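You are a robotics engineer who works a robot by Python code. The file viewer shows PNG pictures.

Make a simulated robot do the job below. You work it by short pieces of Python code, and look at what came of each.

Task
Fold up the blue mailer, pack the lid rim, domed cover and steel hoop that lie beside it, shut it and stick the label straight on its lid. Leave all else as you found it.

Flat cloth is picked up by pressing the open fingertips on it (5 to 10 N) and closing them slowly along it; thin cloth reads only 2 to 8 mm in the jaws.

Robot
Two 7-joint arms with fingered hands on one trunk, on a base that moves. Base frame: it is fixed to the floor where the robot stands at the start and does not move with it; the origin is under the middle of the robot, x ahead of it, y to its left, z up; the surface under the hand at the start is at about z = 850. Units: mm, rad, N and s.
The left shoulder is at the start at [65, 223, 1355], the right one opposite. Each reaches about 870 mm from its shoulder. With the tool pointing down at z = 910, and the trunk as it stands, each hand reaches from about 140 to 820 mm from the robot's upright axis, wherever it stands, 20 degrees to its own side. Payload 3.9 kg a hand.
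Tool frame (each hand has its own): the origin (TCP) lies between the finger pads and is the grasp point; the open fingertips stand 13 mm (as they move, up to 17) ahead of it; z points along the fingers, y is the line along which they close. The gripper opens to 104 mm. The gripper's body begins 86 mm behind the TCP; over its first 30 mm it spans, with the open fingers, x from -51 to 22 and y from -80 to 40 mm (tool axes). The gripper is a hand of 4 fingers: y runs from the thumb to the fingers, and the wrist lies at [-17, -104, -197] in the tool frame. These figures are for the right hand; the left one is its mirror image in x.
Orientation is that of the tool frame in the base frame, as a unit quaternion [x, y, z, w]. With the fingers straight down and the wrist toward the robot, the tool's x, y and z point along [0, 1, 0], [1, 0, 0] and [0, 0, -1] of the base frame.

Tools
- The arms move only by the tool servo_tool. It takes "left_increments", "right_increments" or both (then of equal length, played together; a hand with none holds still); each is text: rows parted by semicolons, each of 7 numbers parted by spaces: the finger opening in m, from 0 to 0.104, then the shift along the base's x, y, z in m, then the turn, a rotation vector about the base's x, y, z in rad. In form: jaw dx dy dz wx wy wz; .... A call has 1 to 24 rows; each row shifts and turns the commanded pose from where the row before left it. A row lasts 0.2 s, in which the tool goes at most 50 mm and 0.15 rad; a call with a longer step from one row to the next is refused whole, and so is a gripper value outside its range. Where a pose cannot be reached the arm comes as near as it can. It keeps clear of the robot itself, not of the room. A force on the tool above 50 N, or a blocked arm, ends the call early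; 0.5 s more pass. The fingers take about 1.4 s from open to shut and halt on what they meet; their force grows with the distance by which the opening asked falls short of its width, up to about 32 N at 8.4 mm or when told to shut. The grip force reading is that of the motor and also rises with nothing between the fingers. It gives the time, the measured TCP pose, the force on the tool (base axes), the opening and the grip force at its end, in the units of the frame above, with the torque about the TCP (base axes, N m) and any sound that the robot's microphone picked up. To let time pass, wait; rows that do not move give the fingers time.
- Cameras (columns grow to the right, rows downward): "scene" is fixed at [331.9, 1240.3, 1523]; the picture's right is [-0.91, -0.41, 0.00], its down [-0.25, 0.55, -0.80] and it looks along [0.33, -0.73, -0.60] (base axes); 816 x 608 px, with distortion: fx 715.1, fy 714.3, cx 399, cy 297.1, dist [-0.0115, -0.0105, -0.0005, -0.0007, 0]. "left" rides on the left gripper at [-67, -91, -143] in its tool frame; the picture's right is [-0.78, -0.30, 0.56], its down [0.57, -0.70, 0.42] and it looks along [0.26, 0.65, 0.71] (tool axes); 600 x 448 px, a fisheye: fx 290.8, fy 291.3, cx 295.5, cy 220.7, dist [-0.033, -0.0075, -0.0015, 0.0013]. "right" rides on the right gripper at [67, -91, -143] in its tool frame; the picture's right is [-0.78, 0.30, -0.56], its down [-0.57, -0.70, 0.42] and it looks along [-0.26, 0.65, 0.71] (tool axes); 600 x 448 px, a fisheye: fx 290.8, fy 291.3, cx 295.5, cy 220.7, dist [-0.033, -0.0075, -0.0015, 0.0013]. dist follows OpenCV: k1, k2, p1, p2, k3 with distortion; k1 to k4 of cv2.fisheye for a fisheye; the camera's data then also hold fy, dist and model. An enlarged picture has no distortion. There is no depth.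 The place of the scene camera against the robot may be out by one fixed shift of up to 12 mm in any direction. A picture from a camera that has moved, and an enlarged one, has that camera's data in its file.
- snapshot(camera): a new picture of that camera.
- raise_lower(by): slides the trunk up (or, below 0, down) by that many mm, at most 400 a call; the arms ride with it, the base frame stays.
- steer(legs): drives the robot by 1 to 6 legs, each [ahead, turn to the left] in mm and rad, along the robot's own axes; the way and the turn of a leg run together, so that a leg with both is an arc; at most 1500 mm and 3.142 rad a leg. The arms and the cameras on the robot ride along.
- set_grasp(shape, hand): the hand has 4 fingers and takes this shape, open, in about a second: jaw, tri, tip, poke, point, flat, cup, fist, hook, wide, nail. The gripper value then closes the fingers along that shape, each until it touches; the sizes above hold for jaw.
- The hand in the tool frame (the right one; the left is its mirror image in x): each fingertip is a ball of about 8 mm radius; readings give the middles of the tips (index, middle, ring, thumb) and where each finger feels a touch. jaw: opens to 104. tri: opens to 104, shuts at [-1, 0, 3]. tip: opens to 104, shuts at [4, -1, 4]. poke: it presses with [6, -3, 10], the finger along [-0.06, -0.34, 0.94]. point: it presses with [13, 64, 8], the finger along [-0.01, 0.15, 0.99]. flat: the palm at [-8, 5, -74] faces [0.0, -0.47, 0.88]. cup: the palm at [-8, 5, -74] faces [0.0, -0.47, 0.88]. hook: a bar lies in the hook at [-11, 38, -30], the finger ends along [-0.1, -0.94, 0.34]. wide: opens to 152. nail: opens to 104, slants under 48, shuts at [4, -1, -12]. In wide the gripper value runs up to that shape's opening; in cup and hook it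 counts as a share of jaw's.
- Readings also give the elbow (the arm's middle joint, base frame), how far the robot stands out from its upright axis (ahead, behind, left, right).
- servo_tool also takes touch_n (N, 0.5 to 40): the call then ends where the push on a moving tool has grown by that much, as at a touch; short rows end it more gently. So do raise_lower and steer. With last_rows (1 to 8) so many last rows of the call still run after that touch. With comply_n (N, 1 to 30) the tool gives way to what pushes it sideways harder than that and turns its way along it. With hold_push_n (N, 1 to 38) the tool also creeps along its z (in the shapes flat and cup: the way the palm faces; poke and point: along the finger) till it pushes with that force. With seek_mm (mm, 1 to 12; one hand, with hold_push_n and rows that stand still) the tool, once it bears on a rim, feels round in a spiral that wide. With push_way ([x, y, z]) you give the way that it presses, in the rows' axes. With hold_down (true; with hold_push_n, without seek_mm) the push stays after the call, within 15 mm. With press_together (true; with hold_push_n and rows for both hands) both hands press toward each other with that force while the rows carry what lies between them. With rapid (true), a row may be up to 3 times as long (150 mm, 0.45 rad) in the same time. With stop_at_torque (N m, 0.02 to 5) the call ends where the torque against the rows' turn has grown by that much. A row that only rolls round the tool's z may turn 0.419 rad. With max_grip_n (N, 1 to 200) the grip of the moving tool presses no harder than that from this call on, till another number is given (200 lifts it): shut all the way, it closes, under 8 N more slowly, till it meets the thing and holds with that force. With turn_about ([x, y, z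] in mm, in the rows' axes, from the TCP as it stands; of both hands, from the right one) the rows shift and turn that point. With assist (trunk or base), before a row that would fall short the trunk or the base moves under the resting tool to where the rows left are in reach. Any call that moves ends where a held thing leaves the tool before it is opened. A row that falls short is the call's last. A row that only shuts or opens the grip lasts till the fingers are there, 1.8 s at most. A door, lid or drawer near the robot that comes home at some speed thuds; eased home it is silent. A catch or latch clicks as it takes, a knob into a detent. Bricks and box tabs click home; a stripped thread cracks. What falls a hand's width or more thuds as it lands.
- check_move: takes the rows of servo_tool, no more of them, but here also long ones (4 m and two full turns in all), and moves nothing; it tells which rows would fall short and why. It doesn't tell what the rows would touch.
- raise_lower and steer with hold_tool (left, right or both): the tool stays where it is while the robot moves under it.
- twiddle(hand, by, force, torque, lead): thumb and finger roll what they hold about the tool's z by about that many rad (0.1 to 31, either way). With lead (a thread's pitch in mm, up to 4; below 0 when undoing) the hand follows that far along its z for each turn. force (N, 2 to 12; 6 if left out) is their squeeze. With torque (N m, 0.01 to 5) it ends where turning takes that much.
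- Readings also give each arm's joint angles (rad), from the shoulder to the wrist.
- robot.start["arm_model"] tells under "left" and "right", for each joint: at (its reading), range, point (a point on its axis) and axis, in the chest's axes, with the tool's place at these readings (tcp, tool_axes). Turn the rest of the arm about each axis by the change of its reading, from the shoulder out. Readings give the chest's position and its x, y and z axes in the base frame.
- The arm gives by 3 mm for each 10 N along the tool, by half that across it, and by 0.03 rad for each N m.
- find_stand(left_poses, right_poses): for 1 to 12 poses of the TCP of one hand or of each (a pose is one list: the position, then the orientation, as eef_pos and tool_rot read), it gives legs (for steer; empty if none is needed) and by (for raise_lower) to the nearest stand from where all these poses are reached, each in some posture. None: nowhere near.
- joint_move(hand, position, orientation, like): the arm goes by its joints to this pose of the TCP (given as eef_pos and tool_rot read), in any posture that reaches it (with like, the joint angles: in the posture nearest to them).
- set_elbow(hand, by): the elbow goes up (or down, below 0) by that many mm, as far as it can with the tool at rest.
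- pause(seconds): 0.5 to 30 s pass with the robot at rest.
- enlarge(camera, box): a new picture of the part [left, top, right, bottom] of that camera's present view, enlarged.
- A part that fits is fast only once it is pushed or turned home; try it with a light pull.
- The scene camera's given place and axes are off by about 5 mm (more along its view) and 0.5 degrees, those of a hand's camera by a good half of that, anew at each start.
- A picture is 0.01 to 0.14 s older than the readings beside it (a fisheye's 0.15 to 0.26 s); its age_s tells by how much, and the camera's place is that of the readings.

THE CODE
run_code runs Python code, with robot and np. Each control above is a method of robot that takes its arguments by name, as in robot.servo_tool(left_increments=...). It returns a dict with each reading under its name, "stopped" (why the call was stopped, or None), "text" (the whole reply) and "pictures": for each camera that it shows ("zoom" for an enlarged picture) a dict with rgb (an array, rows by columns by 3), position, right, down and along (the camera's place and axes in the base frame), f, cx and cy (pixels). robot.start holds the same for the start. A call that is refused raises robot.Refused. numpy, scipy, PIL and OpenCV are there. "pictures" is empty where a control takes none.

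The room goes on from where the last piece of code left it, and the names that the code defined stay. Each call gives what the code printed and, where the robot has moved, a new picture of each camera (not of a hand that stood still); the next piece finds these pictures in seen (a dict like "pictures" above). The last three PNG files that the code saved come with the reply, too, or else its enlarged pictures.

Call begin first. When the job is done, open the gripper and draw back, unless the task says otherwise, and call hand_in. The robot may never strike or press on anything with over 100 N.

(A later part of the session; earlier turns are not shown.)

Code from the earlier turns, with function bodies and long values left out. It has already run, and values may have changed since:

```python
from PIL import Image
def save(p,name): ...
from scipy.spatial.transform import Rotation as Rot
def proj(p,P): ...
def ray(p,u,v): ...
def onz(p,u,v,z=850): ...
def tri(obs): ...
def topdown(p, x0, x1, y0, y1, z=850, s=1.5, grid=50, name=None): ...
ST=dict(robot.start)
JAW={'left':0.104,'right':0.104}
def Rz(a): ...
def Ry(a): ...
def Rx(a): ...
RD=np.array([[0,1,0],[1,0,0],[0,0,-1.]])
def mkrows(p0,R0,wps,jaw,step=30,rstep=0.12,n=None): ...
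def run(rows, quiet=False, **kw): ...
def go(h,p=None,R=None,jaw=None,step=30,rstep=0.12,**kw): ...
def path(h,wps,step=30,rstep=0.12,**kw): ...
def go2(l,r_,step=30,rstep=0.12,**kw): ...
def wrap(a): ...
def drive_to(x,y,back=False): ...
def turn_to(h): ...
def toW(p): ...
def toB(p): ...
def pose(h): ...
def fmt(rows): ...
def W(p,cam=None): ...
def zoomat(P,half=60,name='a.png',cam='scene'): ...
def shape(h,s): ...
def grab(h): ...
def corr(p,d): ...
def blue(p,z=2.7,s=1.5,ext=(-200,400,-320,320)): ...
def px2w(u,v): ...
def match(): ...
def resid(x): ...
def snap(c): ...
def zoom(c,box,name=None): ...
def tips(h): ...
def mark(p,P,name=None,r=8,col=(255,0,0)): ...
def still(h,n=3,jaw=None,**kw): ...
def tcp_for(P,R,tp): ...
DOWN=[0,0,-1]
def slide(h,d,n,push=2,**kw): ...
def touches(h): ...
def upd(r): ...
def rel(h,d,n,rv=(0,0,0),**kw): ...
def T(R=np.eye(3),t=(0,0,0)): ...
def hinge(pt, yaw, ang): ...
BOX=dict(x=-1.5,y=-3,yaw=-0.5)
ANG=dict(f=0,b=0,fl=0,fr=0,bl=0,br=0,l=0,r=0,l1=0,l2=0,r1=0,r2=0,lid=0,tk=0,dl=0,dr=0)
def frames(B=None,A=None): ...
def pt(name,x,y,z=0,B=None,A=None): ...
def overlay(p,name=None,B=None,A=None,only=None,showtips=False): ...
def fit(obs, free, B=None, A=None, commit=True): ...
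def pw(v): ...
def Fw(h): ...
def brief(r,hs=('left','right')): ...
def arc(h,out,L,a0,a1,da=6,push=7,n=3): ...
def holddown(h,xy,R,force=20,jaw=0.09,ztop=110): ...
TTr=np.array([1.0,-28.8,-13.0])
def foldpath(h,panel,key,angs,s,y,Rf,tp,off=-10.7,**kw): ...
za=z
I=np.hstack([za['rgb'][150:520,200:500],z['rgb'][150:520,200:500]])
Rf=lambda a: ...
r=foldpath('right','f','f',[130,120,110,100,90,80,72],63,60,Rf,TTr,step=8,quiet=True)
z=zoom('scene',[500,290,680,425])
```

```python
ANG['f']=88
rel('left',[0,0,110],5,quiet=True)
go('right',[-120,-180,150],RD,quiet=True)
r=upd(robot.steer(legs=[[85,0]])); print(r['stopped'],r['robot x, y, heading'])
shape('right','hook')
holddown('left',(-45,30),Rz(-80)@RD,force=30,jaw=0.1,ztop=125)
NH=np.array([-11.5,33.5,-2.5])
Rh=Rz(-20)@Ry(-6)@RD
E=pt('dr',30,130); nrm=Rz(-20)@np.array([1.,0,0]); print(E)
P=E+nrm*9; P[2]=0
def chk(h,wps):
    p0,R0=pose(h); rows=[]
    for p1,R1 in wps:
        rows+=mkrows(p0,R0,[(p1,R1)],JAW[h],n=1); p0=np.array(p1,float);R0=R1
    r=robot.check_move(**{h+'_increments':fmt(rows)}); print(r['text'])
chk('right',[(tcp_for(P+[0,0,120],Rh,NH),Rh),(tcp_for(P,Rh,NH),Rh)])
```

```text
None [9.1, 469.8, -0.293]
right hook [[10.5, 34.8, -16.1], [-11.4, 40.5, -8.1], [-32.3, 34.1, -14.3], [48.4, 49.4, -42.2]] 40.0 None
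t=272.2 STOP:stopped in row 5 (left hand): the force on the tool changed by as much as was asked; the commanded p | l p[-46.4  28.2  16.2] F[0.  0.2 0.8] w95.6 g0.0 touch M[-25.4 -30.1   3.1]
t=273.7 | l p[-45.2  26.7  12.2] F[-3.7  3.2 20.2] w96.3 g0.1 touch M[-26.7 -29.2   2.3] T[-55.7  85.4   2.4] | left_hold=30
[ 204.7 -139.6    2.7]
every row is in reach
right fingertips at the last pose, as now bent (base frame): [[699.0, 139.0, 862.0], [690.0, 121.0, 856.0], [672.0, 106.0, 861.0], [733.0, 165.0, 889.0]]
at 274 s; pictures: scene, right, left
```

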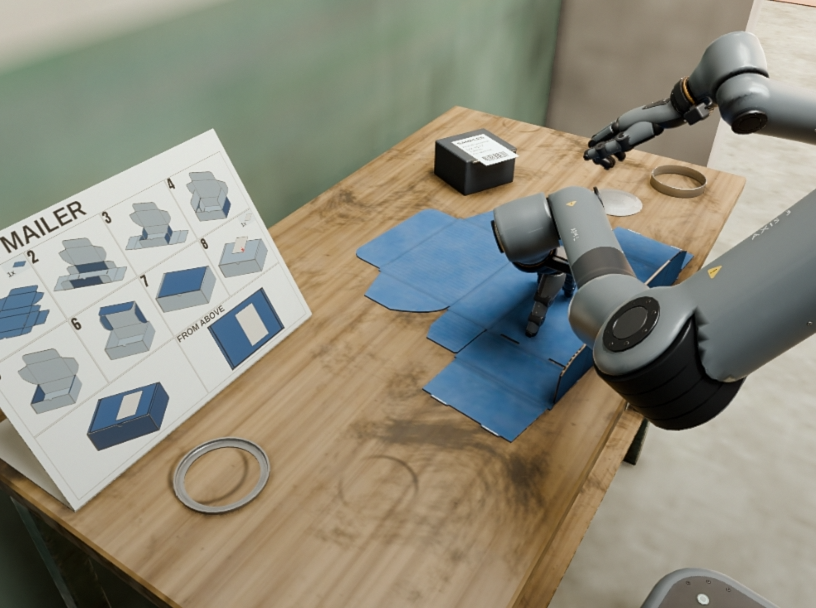

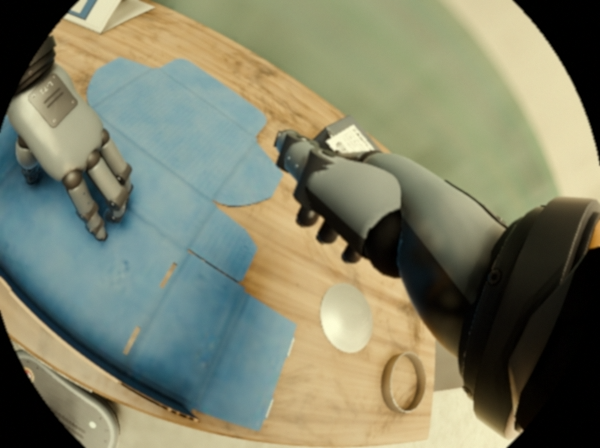

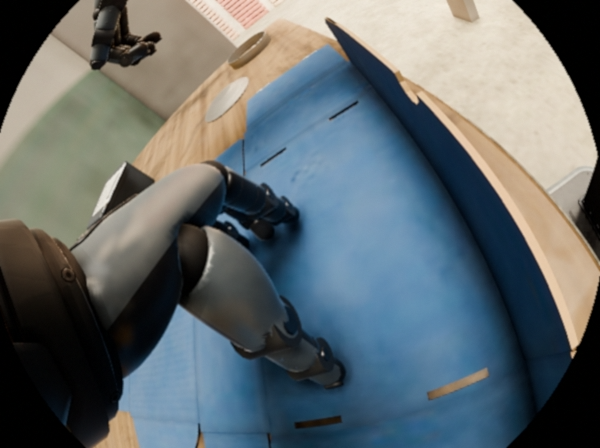

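```python
rel('left',[0,0,25],2,quiet=True)
holddown('left',(-68,20),Rz(-80)@RD,force=30,jaw=0.1,ztop=35)
NH=np.array(ST['right_fingertips'][1])+[0,-4,7.7]
go('right',tcp_for(P+[-10,0,130],Rh,NH),Rh,quiet=True)
go('right',tcp_for(P+[0,0,12],Rh,NH),Rh,step=15,touch_n=4)
r=go('right',tcp_for(P+[0,0,-6],Rh,NH),Rh,step=1.5,touch_n=2)
r=slide('right',[0,0,0],3,push=3); print(ST['right_fingertips'],ST.get('right_touch'))
z=zoomat(P+[0,0,20],68,'a.png')
```

```text
t=278.1 STOP:stopped in row 4 (left hand): the force on the tool changed by as much as was asked; the commanded p | l p[-68.2  19.9  15.4] F[ 0.   0.5 -0.2] w99.9 g0.1 touch M[-48.  -37.4   3.8]
t=279.6 | l p[-67.3  18.2  13.3] F[-2.3  3.6 20.8] w96.3 g0.1 touch M[-48.8 -38.    3.5] T[-76.7  76.9   3.7] | left_hold=30
t=287.3 | r p[ 187.7 -122.3    3.5] F[ 0.1 -0.3  1.2] w39.8 g0.0 | left_hold=30
t=289.7 STOP:stopped in row 9 (right hand): the force on the tool changed by as much as was asked; the commanded  | r p[ 186.5 -120.2   -6. ] F[-0.   0.4  1.9] w39.8 g0.0 touch M[ 213.3 -142.4   -0.2] | left_hold=30
t=290.6 | r p[ 186.1 -120.2   -6.1] F[-0.3  0.3  2.6] w40.3 g0.0 touch M[ 212.9 -142.2   -0.7] | left_hold=30
[[9.9, 33.3, -16.0], [-11.4, 38.0, -10.7], [-33.5, 31.9, -14.7], [50.0, 48.5, -41.8]] [None, [-11.6, 33.1, -1.8], None, None]
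at 291 s; pictures: scene, right, left, a.png
```

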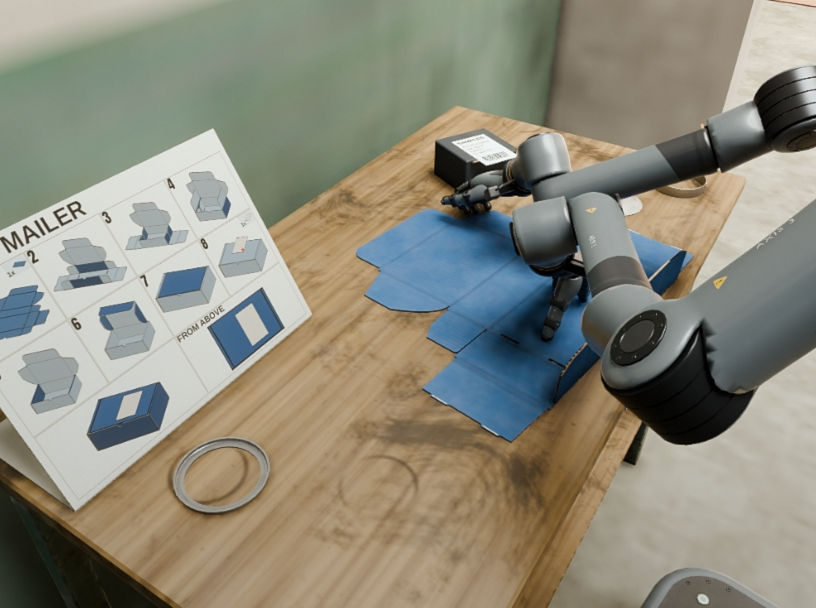

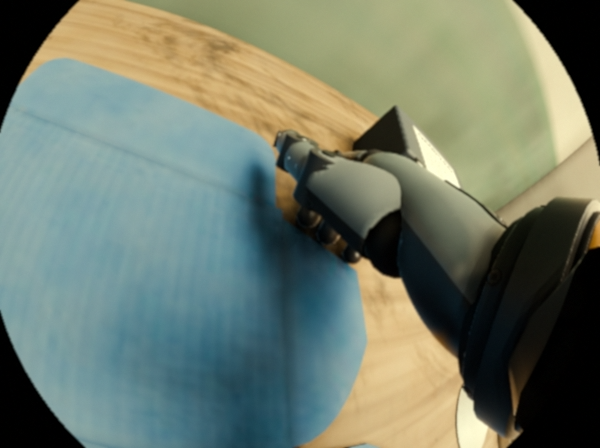

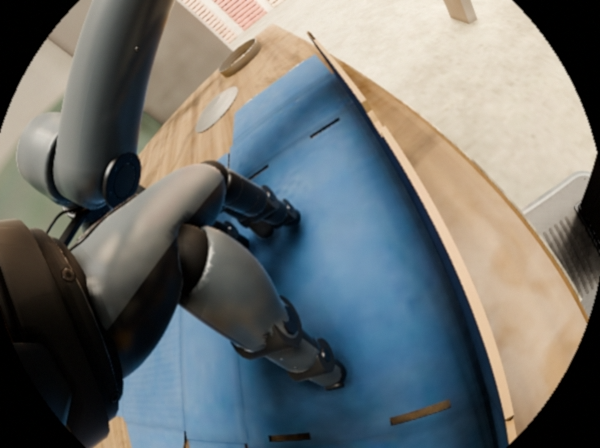

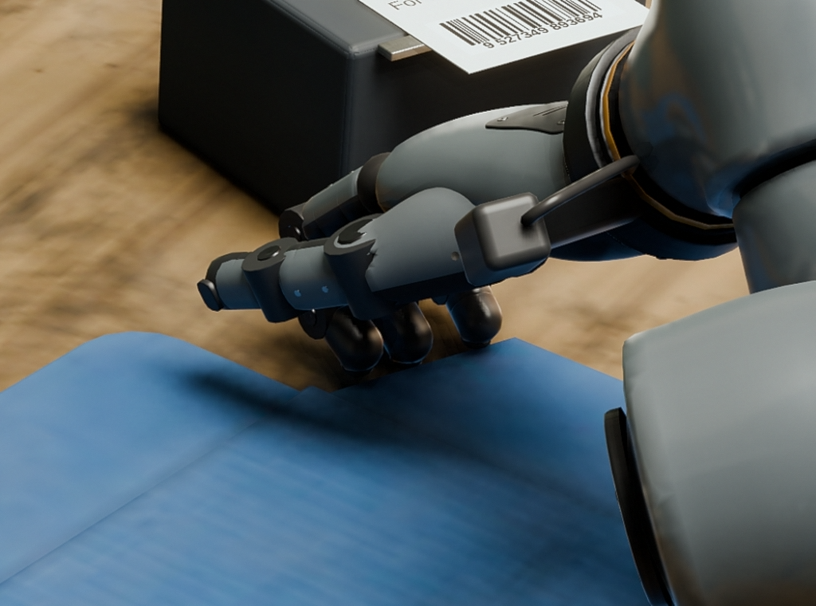

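```python
for i in range(7):
    r=slide('right',-nrm*2,2,push=3); print(ST['right_fingertips'][1],ST.get('right_touch'))
    if Fw('right')@nrm>6: break
z=zoomat(P+[0,0,20],68,'a.png')
```

```text
t=291.4 | r p[ 183.4 -118.4   -5.4] F[0.8 0.  2.6] w40.3 g0.0 touch M[ 212.4 -142.1    0.3] | left_hold=30
[-11.8, 39.2, -10.1] [None, [-12.4, 35.7, -1.9], None, None]
t=292.1 | r p[ 182.8 -118.1   -6.5] F[2.  0.1 1.9] w40.3 g0.0 touch M[ 210.1 -140.     0.3] | left_hold=30
[-10.3, 38.7, -9.4] [None, [-11.3, 33.7, -3.1], None, None]
t=292.7 | r p[ 180.5 -120.1   -5.5] F[ 3.1 -1.2  3. ] w40.3 g0.2 touch M[ 207.9 -141.6    1.9] | left_hold=30
[-11.4, 38.2, -10.5] [None, [-10.9, 33.7, -3.8], None, None]
t=293.3 | r p[ 179.8 -118.2   -4.4] F[ 3.9 -1.4  3.3] w40.3 g0.1 touch M[ 208.  -140.4    3.2] | left_hold=30
[-11.4, 38.2, -10.5] [None, [-11.3, 34.7, -3.9], None, None]
t=294.1 | r p[ 178.3 -117.7   -4.9] F[ 7.6 -1.6  5.6] w40.3 g0.1 touch M[ 207.5 -140.9    2.6] | left_hold=30
[-11.1, 40.4, -10.3] [None, [-12.0, 35.9, -3.5], None, None]
at 294 s; pictures: scene, right, a.png
```

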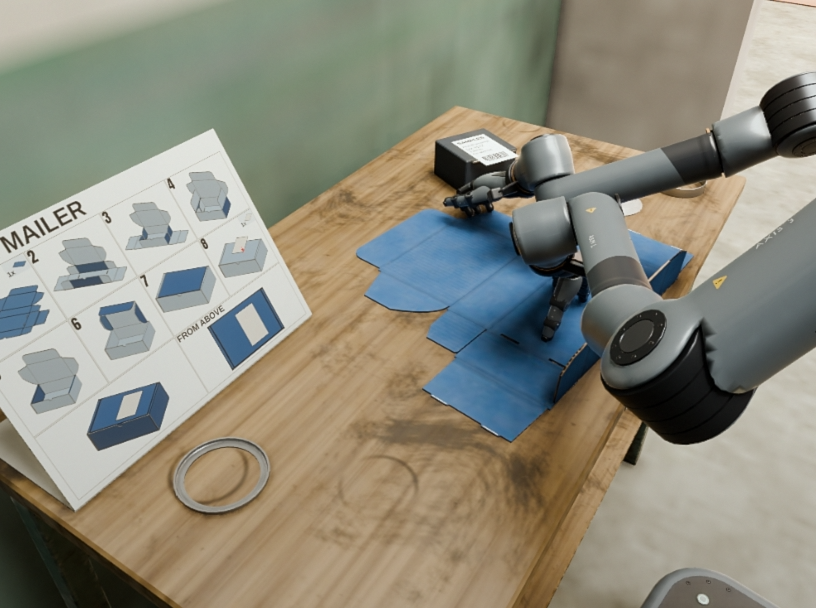

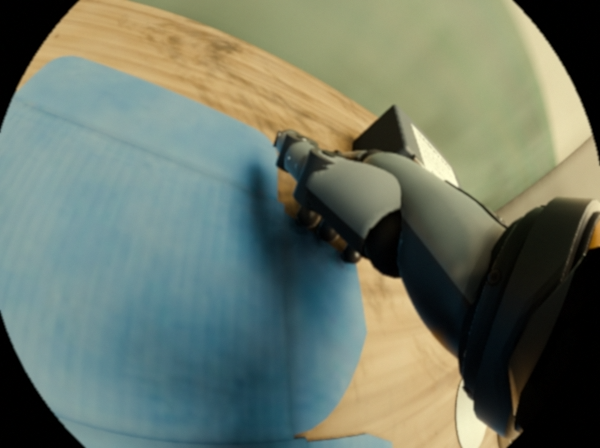

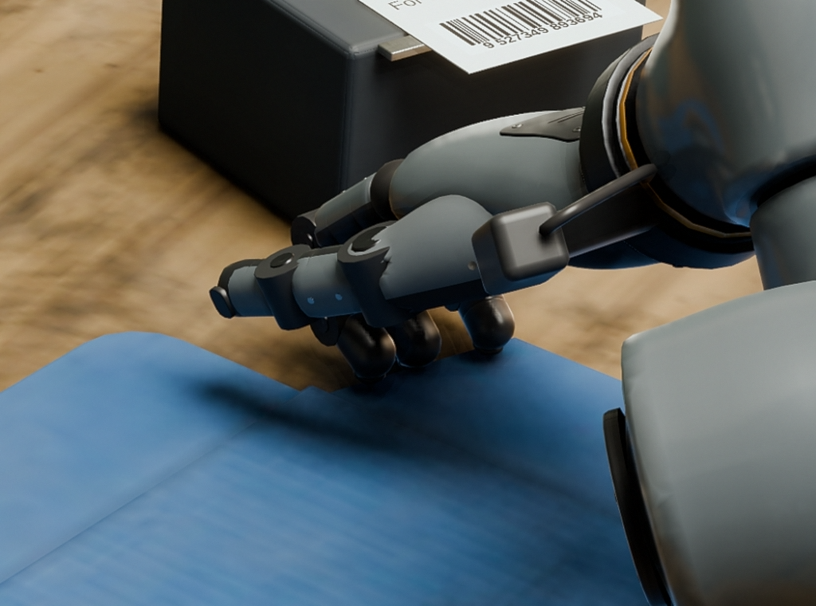

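```python
rel('right',nrm*7+[0,0,5],3,quiet=True)
Rh=Rz(-20)@Ry(6)@RD
NH=np.array(ST['right_fingertips'][1]); 
P=E+nrm*16; P[2]=13
go('right',tcp_for(P,Rh,NH),Rh,quiet=True)
P[2]=4; r=go('right',tcp_for(P,Rh,NH),Rh,step=1.5,touch_n=2); rel('right',[0,0,1.5],1); print(tips('right'))
rel('left',[0,0,110],4,quiet=True)
Pw=pt('f',58,-45,-1.3); print(Pw)
go('left',Pw+[0,0,60],RD,jaw=0.04,quiet=True)
go('left',Pw+[0,0,3],RD,touch_n=4,step=15)
r=still('left',4,jaw=0.0,max_grip_n=18); print(tips('left'))
```

```text
t=300.2 STOP:stopped in row 8 (right hand): the force on the tool changed by as much as was asked; the commanded  | r p[ 186.3 -122.1    1.2] F[0.6 0.2 2.6] w40.0 g0.0 touch M[ 219.3 -145.4   -0.5] | left_hold=30
t=301.0 | r p[ 188.7 -121.1    2.1] F[-0.6  0.   1.3] w40.1 g0.0 touch M[ 220.5 -144.9    0.5] | left_hold=30
[[ 224.6 -123.6   14.4]
 [ 220.3 -144.2    7. ]
 [ 208.2 -164.1   13.5]
 [ 255.2  -92.5   38.9]]
[-157.8   43.1   60.6]
t=308.8 | l p[-157.8   44.3   64.8] F[0.1 0.1 0.6] w40.3 g0.0
t=311.7 | l p[-157.7   44.3   64.9] F[-0. -0.  0.] w0.9 g18.4 touch I[-157.7   36.9   62.3] M[-159.1   55.4   60.2] R[-159.6   73.6   65.5] T[-161.5   44.8   62.7]
[[-152.8   37.4   62.7]
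 [-154.    55.5   60.4]
 [-153.6   73.9   65.2]
 [-167.    44.    63. ]]
at 312 s; pictures: scene, right, left
```

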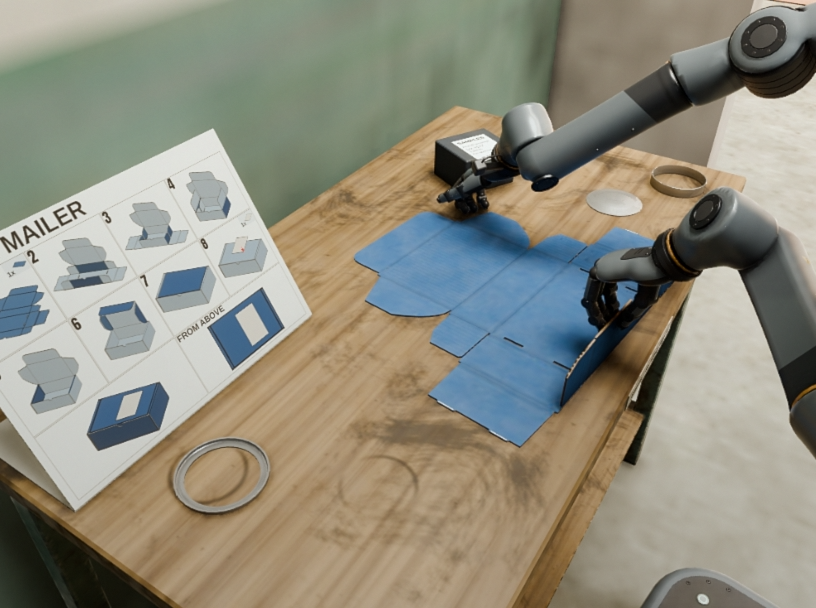

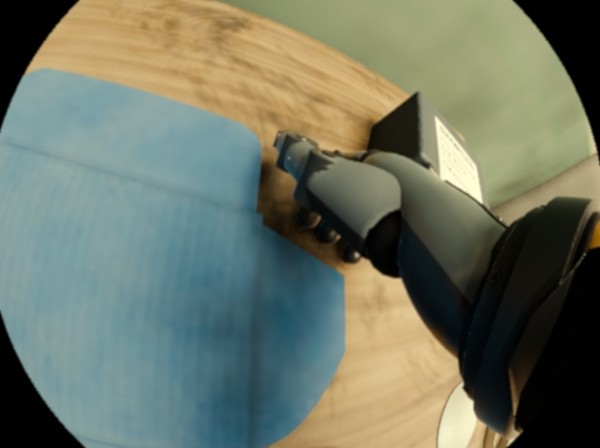

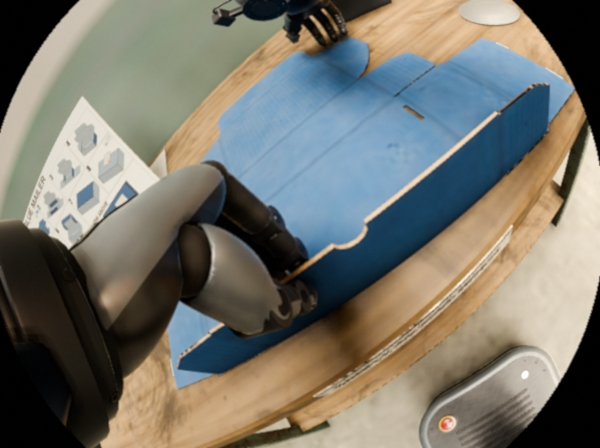

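```python
Rh=Rz(-20)@Rx(12)@Ry(6)@RD
Pm=tips('right')[1]+[0,0,2]
go('right',tcp_for(Pm,Rh,NH),Rh,quiet=True); print(tips('right'))
r=slide('left',[0,0,0],4,push=7)
th=0
def lean(d):
    global th
    L=62; dx=-L*(np.sin(np.radians(th+d))-np.sin(np.radians(th))); dz=L*(np.cos(np.radians(th+d))-np.cos(np.radians(th))); th+=d
    return rel('left',[dx,0,dz],4,rv=(0,-d,0),hold_push_n=7,push_way=DOWN)
for i in range(3): lean(8)
z=zoom('scene',[340,170,560,335],'a.png')
```

```text
[[ 228.8 -128.4   19.2]
 [ 225.4 -148.4    9. ]
 [ 213.2 -168.     9.3]
 [ 257.3 -102.6   51.3]]
t=313.8 | l p[-157.3   42.7   63.1] F[0.2 0.7 6.1] w1.2 g18.3 touch I[-157.3   35.6   59.7] M[-158.2   53.8   59.6] R[-158.7   72.5   63.3] T[-161.6   42.9   61.4]
t=315.1 | l p[-167.4   42.9   61.3] F[0.3 1.5 7. ] w1.2 g18.1 touch I[-166.7   36.2   58.2] M[-168.3   54.4   58.6] R[-169.6   72.4   61.3] T[-171.4   43.5   58.9]
t=316.6 | l p[-176.5   43.5   60.5] F[0.6 0.1 7.2] w1.2 g17.8 touch I[-175.5   36.5   57.4] M[-176.9   54.8   57.4] R[-178.4   72.7   59.5] T[-179.5   43.6   58.2]
t=317.8 | l p[-183.9   43.2   58.5] F[ 0.2 -1.   4.8] w0.8 g17.9 touch I[-182.7   37.1   55.6] M[-183.9   54.8   55.3] R[-185.2   72.1   57.9] T[-186.5   43.4   55.1]
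at 318 s; pictures: scene, right, left, a.png
```

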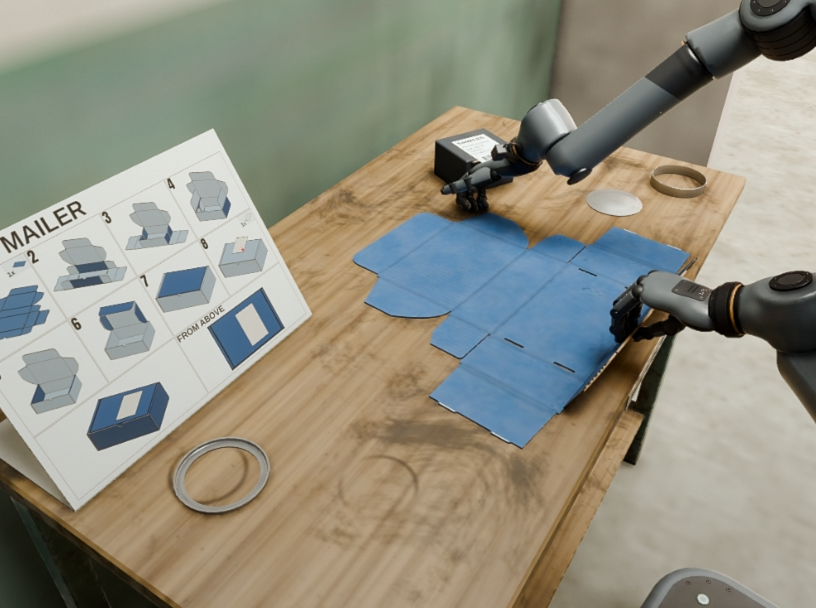

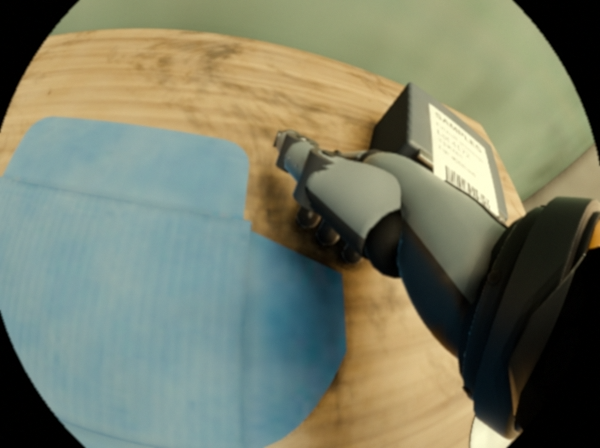

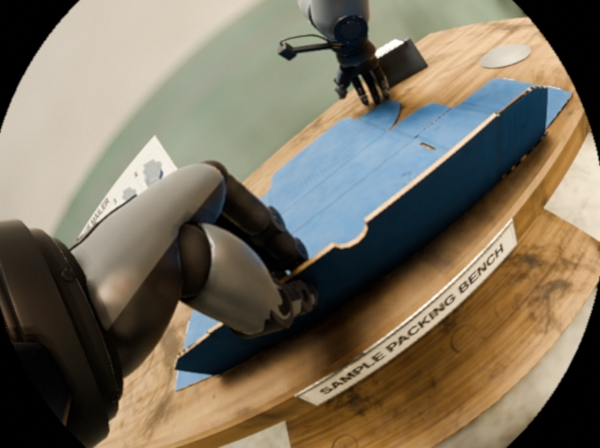

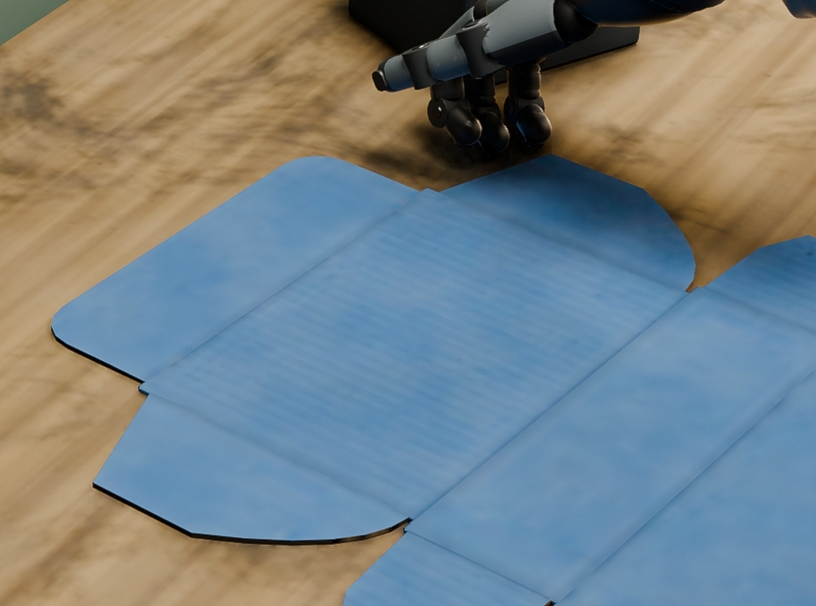

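```python
lean(6); lean(6); slide('left',[0,0,0],3,push=7)
z=zoom('scene',[340,170,660,410],'a.png')
```

```text
t=319.0 | l p[-189.5   41.9   55.9] F[-0.9 -1.1  5.2] w0.8 g17.9 touch I[-188.8   35.1   53.5] M[-188.7   52.7   53.6] R[-191.1   71.6   55.5] T[-191.1   41.8   52.2]
t=320.2 | l p[-195.2   42.    52.1] F[-1.4  0.   4.5] w0.8 g17.8 touch I[-193.8   35.1   50.1] M[-195.    53.    49.1] R[-196.4   70.5   51.2] T[-196.8   41.9   48.3]
t=321.2 | l p[-195.6   41.8   51.6] F[-1.9 -1.3  6.4] w0.8 g17.4 touch I[-193.8   35.4   49.5] M[-195.    52.9   48.6] R[-196.6   71.    50.9] T[-197.8   41.9   47.4]
at 321 s; pictures: scene, left, a.png
```

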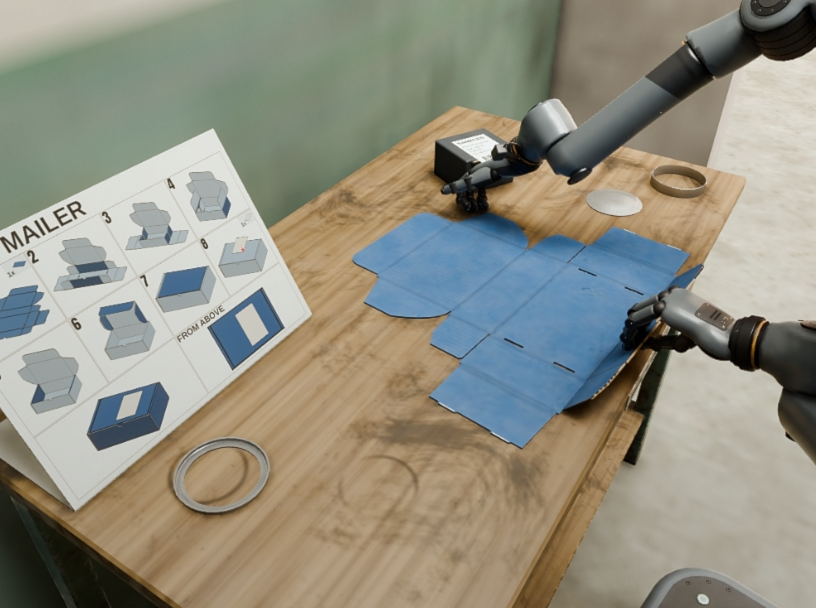

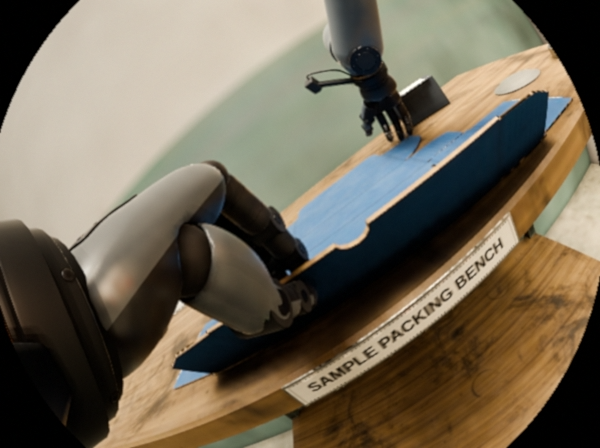

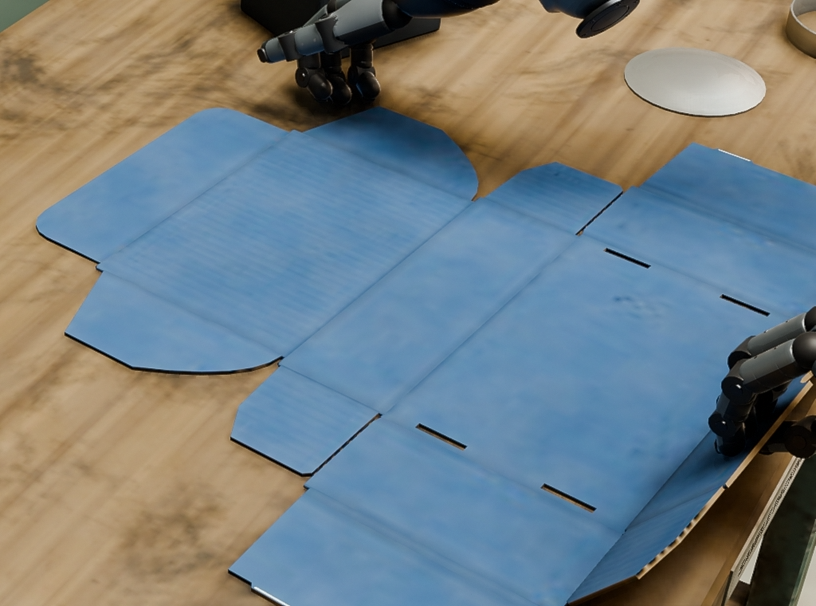

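```python
for i in range(3): lean(-12)
rel('left',[0,0,4],2,quiet=True)
rel('left',[2,0,0],4,rv=(0,0,-2.5),quiet=True)
Rh=Rz(-20)@Ry(5)@RD
go('right',tcp_for(tips('right')[1]+[6,0,1],Rh,NH),Rh,quiet=True); print(tips('right'))
z=zoom('scene',[330,160,730,460]); overlay(z,'b.png')
```

```text
t=322.5 | l p[-185.    41.8   55.9] F[-2.1  0.8  7.6] w0.8 g17.9 touch I[-183.4   34.    52.6] M[-184.6   52.7   52.7] R[-187.6   70.6   55. ] T[-188.8   42.    53.2]
t=323.8 | l p[-172.7   44.4   59.3] F[-2.7  1.4  9.3] w0.9 g18.1 touch I[-171.8   36.    55.5] M[-174.1   55.    55.7] R[-177.7   73.3   57.8] T[-176.8   43.8   58. ]
t=325.1 | l p[-157.4   45.4   62. ] F[-1.1  2.2  8.4] w0.3 g18.0 touch I[-157.    37.5   58.1] M[-159.1   56.5   58.5] R[-161.1   74.2   61.7] T[-160.7   45.4   61.2]
[[ 233.4 -127.3   14.8]
 [ 230.9 -149.1    8.4]
 [ 217.3 -167.9   12.1]
 [ 263.3  -97.    41. ]]
at 328 s; pictures: scene, right, left, b.png
```

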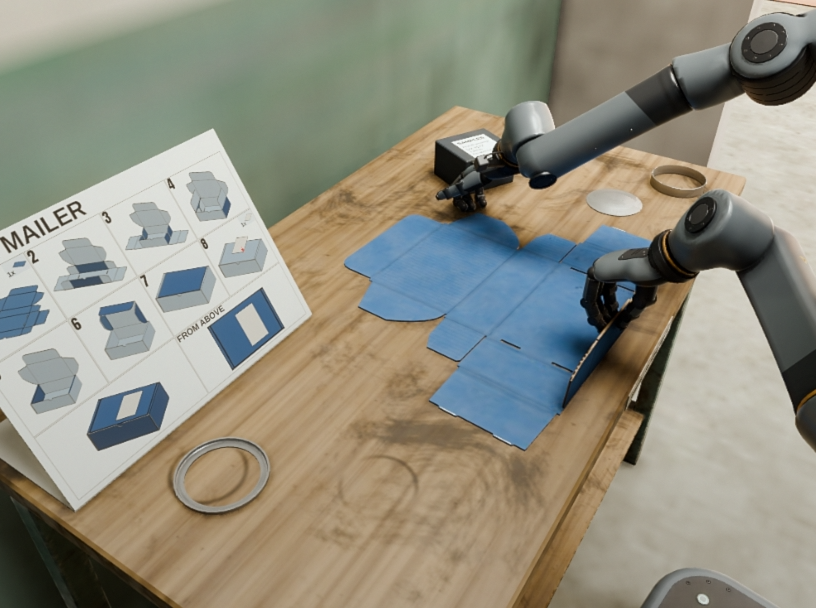

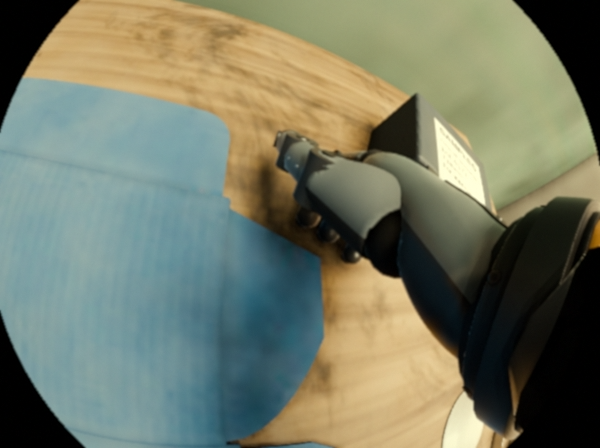

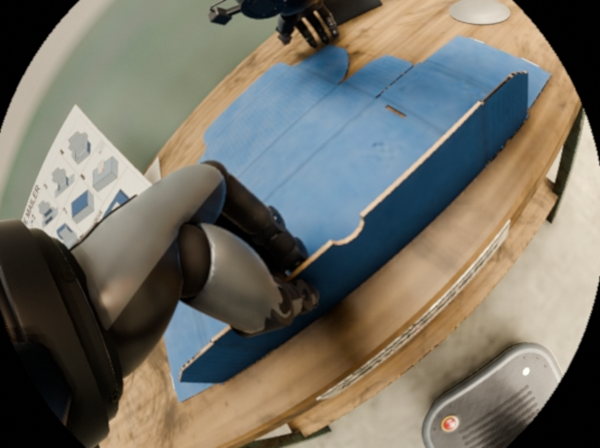

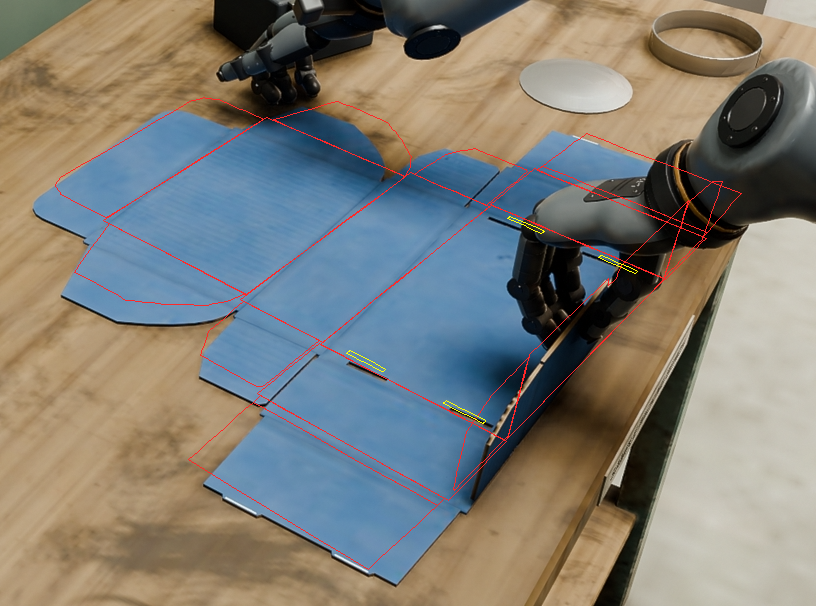

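```python
fit([(z,(204,486),'l2',(73,-71)),(z,(397,585),'l2',(73,71)),(z,(555,131),'r2',(73,71)),(z,(62,297),'dl',(66,-117))],['x','y','yaw'])
print(Rot.from_matrix(pose('left')[1]@RD.T).as_euler('xyz',degrees=True), tips('left'))
piv=pt('tk',70,0); piv[2]=0; ax=Rz(BOX['yaw'])@np.array([0,1.,0])
pL0,RL0=pose('left')
def ramp(a):
    Q=Rot.from_rotvec(ax*np.radians(a)).as_matrix(); return (piv+Q@(pL0-piv),Q@RL0)
r=path('left',[ramp(a) for a in (3,6,9,12)],step=12)
z=zoom('scene',[330,160,730,460],'b.png')
```

```text
{'x': np.float64(-77.2), 'y': np.float64(5.1), 'yaw': np.float64(5.0)} res [0.9 1.3 0.4 0.6]
[-0.2 -0.  -2.5] [[-151.3   36.9   58.2]
 [-152.4   54.9   57.7]
 [-153.1   73.8   60.4]
 [-164.6   43.6   58.9]]
t=330.4 | l p[-132.7   44.4  153.6] F[ 0.4 -0.4 -0.5] w0.2 g18.1 touch I[-132.4   37.   150. ] M[-135.4   54.9  149.9] R[-136.4   74.   153.6] T[-136.1   43.9  152.5]
at 330 s; pictures: scene, left, b.png
```

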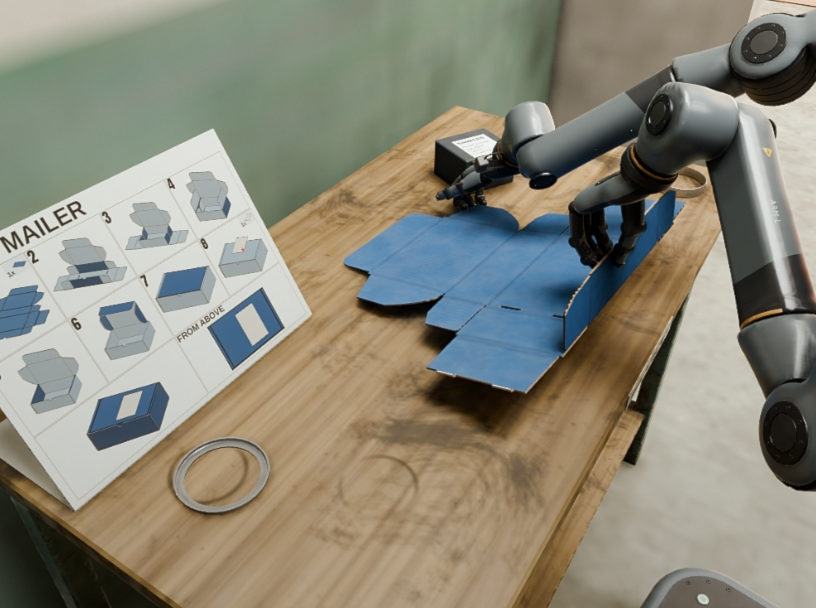

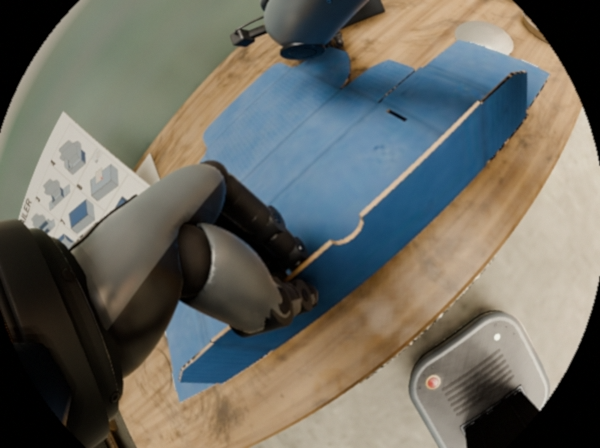

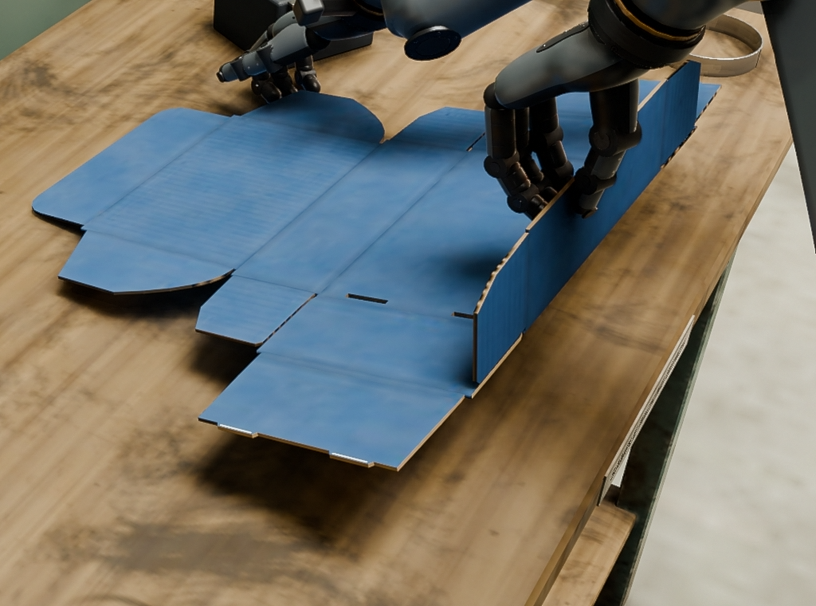

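```python
def arm(h):
    p,R=pose(h); w=p+R@np.array([-17 if h=='right' else 17,-104,-197]); return w,toW(ST[h+'_elbow'])
print(arm('right'),arm('left'))
def segd(P,a,b):
    t=np.clip((P-a)@(b-a)/((b-a)@(b-a)),0,1); return np.linalg.norm(P-a-t*(b-a))
for a in (12,18,22):
    Q=Rot.from_rotvec(ax*np.radians(a)).as_matrix()
    Ps=[piv+Q@(pt(n,x,y)-piv) for n,x,y in(('f',75,117),('fr',45,-70),('fr',70,-57))]
    print(a,[round(segd(P,*arm('right'))) for P in Ps],Ps[1], piv+Q@(pt('dr',30,130)-piv))
pr=snap('right'); save(pr,'a.png')
```

```text
(array([ 107.7, -119.6,  205.6]), array([-196.8, -176. ,  372.2])) (array([-191.9,   70.3,  367.5]), array([-440.4,  260.2,  218. ]))
12 [145, 144, 160] [-116.5 -160.9  164.4] [ 218.7 -108.8   20.9]
18 [100, 97, 114] [ -97.1 -159.3  207.8] [ 221.4 -108.6   29.8]
22 [71, 65, 84] [ -81.7 -157.9  235.5] [ 223.6 -108.4   35.5]
at 330 s; pictures: a.png
```

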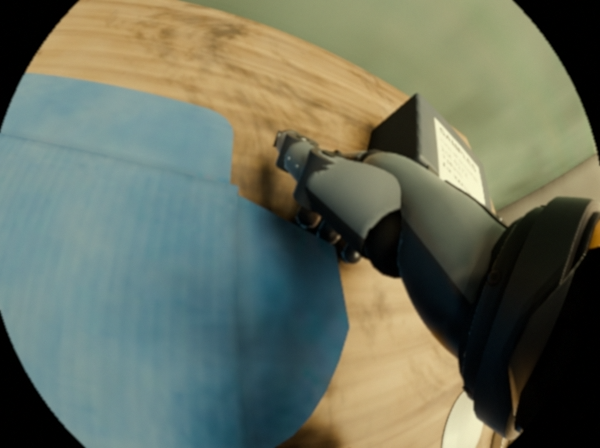

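```python
Rh=Rz(-15)@Ry(5)@RD
go('right',tcp_for([244,-145,9.5],Rh,NH),Rh,quiet=True,step=8)
go('right',tcp_for([243,-118,9.5],Rh,NH),Rh,quiet=True,step=8); print(tips('right'))
r=path('left',[ramp(a) for a in (15,18,20.5)],step=10)
z=zoom('scene',[400,160,540,265],'b.png'); pr=snap('right'); save(pr,'a.png')
```

```text
[[ 232.3 -128.1   14.2]
 [ 227.6 -148.9    7.9]
 [ 216.4 -168.8   12.1]
 [ 262.1  -97.2   39.9]]
t=333.1 | l p[-106.4   49.5  213.2] F[-0.6 -0.2 -0.6] w0.2 g18.1 touch I[-107.    41.3  209. ] M[-110.2   59.3  209.9] R[-109.5   78.6  213.6] T[-110.5   49.9  213.4]
at 333 s; pictures: scene, left, b.png, a.png
```

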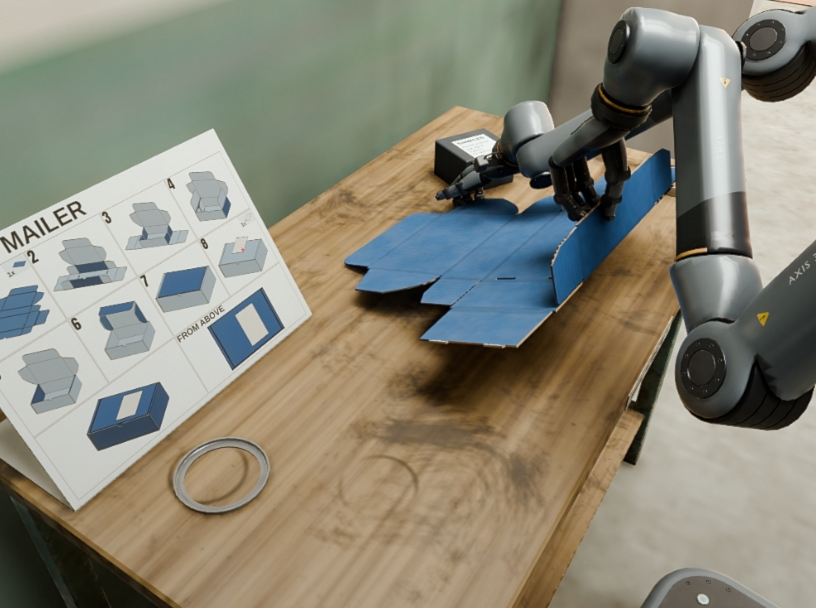

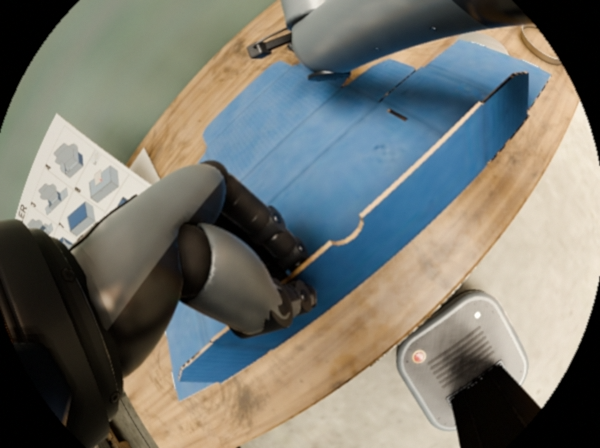

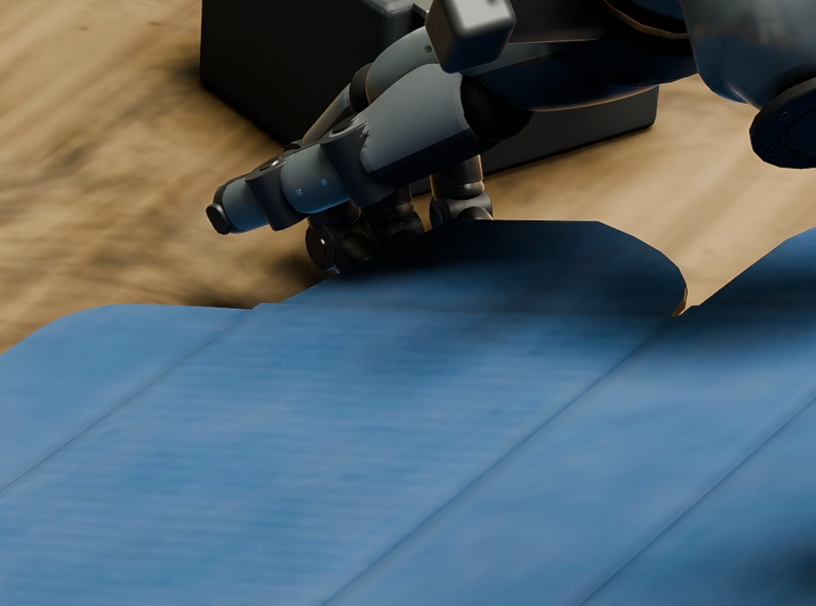

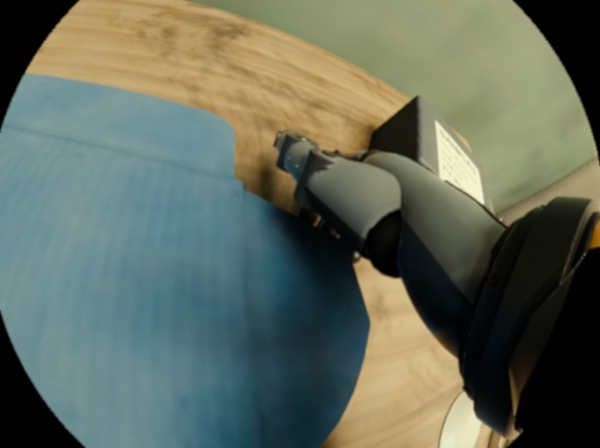

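```python
print(tri([(z,284,302),(pr,244,190)]),tri([(z,598,221),(pr,370,322)]))
print(ST['right_joint angles'])
r=still('right',1); print([l for l in r['text'].split('\n') if 'short' in l or 'reach' in l])
r=upd(robot.raise_lower(by=-70,hold_tool='both')); brief(r); print(tips('right'),ST['right_joint angles'],arm('right'))
```

```text
(array([227.3, -78.4,  26.4]), [0.3403414330040077, 0.3403414330039412]) (array([ 161.1, -147.2,   50.1]), [0.5153663378456566, 0.5153663378456443])
[1.185, 0.072, -2.183, 0.36, 1.55, -0.569, 1.312]
t=333.5 | r p[ 196.8 -125.4    1.1] F[-0.5 -0.5  1.4] w39.9 g0.2 touch M[ 227.9 -148.8   -1.1]
[]
t=334.8 | l p[-106.8   49.6  213.5] F[ 1.5 -0.3 -0.8] w0.2 g18.1 touch I[-107.6   41.9  209.4] M[-110.    59.4  210. ] R[-109.2   78.8  213.3] T[-110.8   49.1  213.8] | r p[ 196.5 -125.4    0.9] F[ 0.4 -0.1  3.2] w39.9 g0.1 touch M[ 227.  -149.8   -0.7] | right hand out of reach, approached as far as the arm can=row 1
[[ 232.2 -127.6   13.8]
 [ 229.5 -149.     6.5]
 [ 216.5 -168.3   11.6]
 [ 261.9  -96.6   39.5]] [1.127, -0.058, -2.108, 0.079, 1.67, -0.618, 1.063] (array([ 108.4, -118.8,  206.1]), array([-214. , -145.5,  345.5]))
at 335 s; pictures: scene
```

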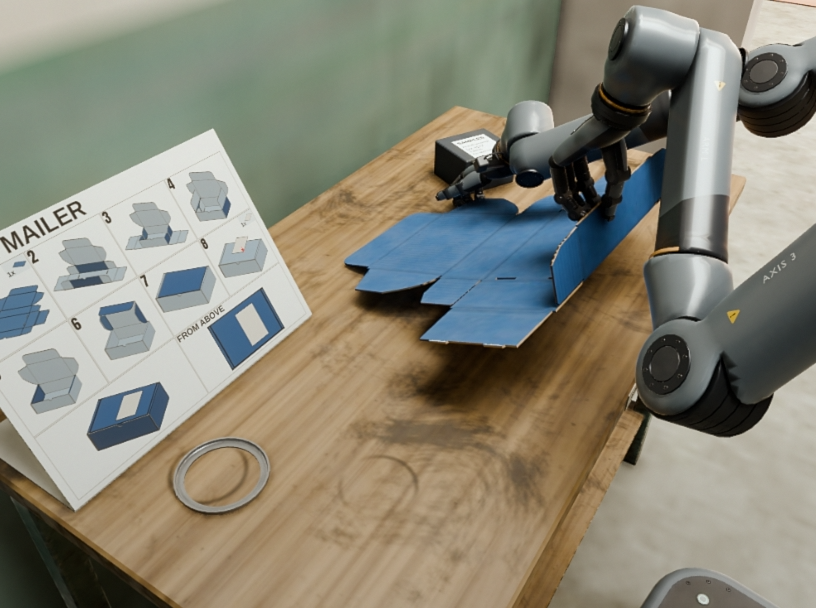

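```python
print(r['text'])
def run(rows,quiet=False,**kw):
    n=max(len(v) for v in rows.values()); r=None
    for h in rows:
        rows[h]=list(rows[h])+[[rows[h][-1][0],0,0,0,0,0,0]]*(n-len(rows[h]))
    for i in range(0,n,24):
        a={h+'_increments':fmt(rows[h][i:i+24]) for h in rows}
        r=upd(robot.servo_tool(**a,**kw))
        for h in rows: JAW[h]=rows[h][i:i+24][-1][0]
        odd=[k for k in r if 'reach' in k or 'short' in k or 'sound' in k or 'near' in k or 'clear' in k]
        if not quiet or r['stopped'] or odd: brief(r,tuple(rows))
        if r['stopped']: break
    return r
print(toW(ST['chest position']))
```

```text
t: 334.8
left_eef_pos: [434.4, 400.7, 1063.5]
left_tool_rot: [0.804, 0.568, -0.119, -0.131]
left_wrist_force: [1.4, -0.7, -0.8]
left_wrist_torque: [-0.03, -0.02, 0.02]
left_grip_width: 0.2
left_finger_force: 18.1
left_shape: jaw
left_fingertips: [[-7.0, 5.3, 3.5], [10.8, 4.2, 2.4], [29.7, 2.0, 0.7], [0.5, -9.2, 1.8]]
left_touch: [[-7.6, 1.0, 4.4], [9.8, -2.3, 4.1], [29.0, -3.6, 0.2], [-0.7, -3.9, 1.1]]
left_joint angles: [0.347, 0.346, -0.653, 2.246, 0.361, -2.011, 0.918]
left_elbow: [284.9, 691.2, 1090.0]
right_eef_pos: [673.2, 144.6, 850.9]
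right_tool_rot: [0.891, 0.451, -0.008, -0.048]
right_wrist_force: [0.4, -0.2, 3.2]
right_wrist_torque: [-0.12, -0.04, -0.05]
right_grip_width: 39.9
right_finger_force: 0.1
right_shape: hook
right_fingertips: [[10.2, 33.1, -15.7], [-11.1, 38.3, -9.5], [-33.5, 31.9, -14.7], [50.0, 48.5, -41.8]]
right_touch: [-, [-12.9, 36.9, -2.2], -, -]
right_joint angles: [1.127, -0.058, -2.108, 0.079, 1.67, -0.618, 1.063]
right_elbow: [274.8, 245.4, 1195.5]
right hand out of reach, approached as far as the arm can: row 1
trunk travel left (down, up): [-792.0, 148.0]
robot x, y, heading: [8.7, 469.9, -0.293]
stands out: [809.0, 236.0, 368.0, 297.0]
chest position: [10.2, 469.0, 1341.6]
chest axes: [[0.9567, -0.291, 0.0001], [0.291, 0.9567, -0.0001], [-0.0001, 0.0001, 1.0]]
[-532.4   -9.1  491.6]
at 335 s; pictures: none, as the robot has not moved
```

```python
Rh=pose('right')[1]
r=go('right',tcp_for([220,-138,9],Rh,NH),Rh,step=5,touch_n=4); print(tips('right'),ST['right_joint angles'])
r=go('right',tcp_for([212,-116,9],Rh,NH),Rh,step=5,touch_n=4); print(tips('right'),ST['right_joint angles'])
z=zoom('scene',[400,160,540,265],'b.png')
```

```text
t=337.6 | r p[ 189.7 -113.1    3.6] F[ 0.9 -0.1  0.1] w39.9 g0.1 touch M[ 223.7 -136.5    1.6]
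[[ 225.4 -115.4   16.3]
 [ 222.9 -135.6    7.9]
 [ 209.6 -156.1   14. ]
 [ 255.3  -84.6   42. ]] [0.913, -0.016, -0.51, 0.4, 0.033, -0.827, 1.025]
t=339.1 | r p[183.2 -94.5   2. ] F[ 1.1  0.1 -0.9] w39.9 g0.0 touch I[215.6 -95.9  20. ] M[ 214.9 -119.2   -0.7]
[[ 220.4  -97.    14.9]
 [ 215.  -117.7    8.2]
 [ 203.1 -137.4   12.8]
 [ 248.6  -65.8   40.7]] [0.881, -0.035, -0.52, 0.45, -0.014, -0.86, 1.072]
at 339 s; pictures: scene, right, b.png
```

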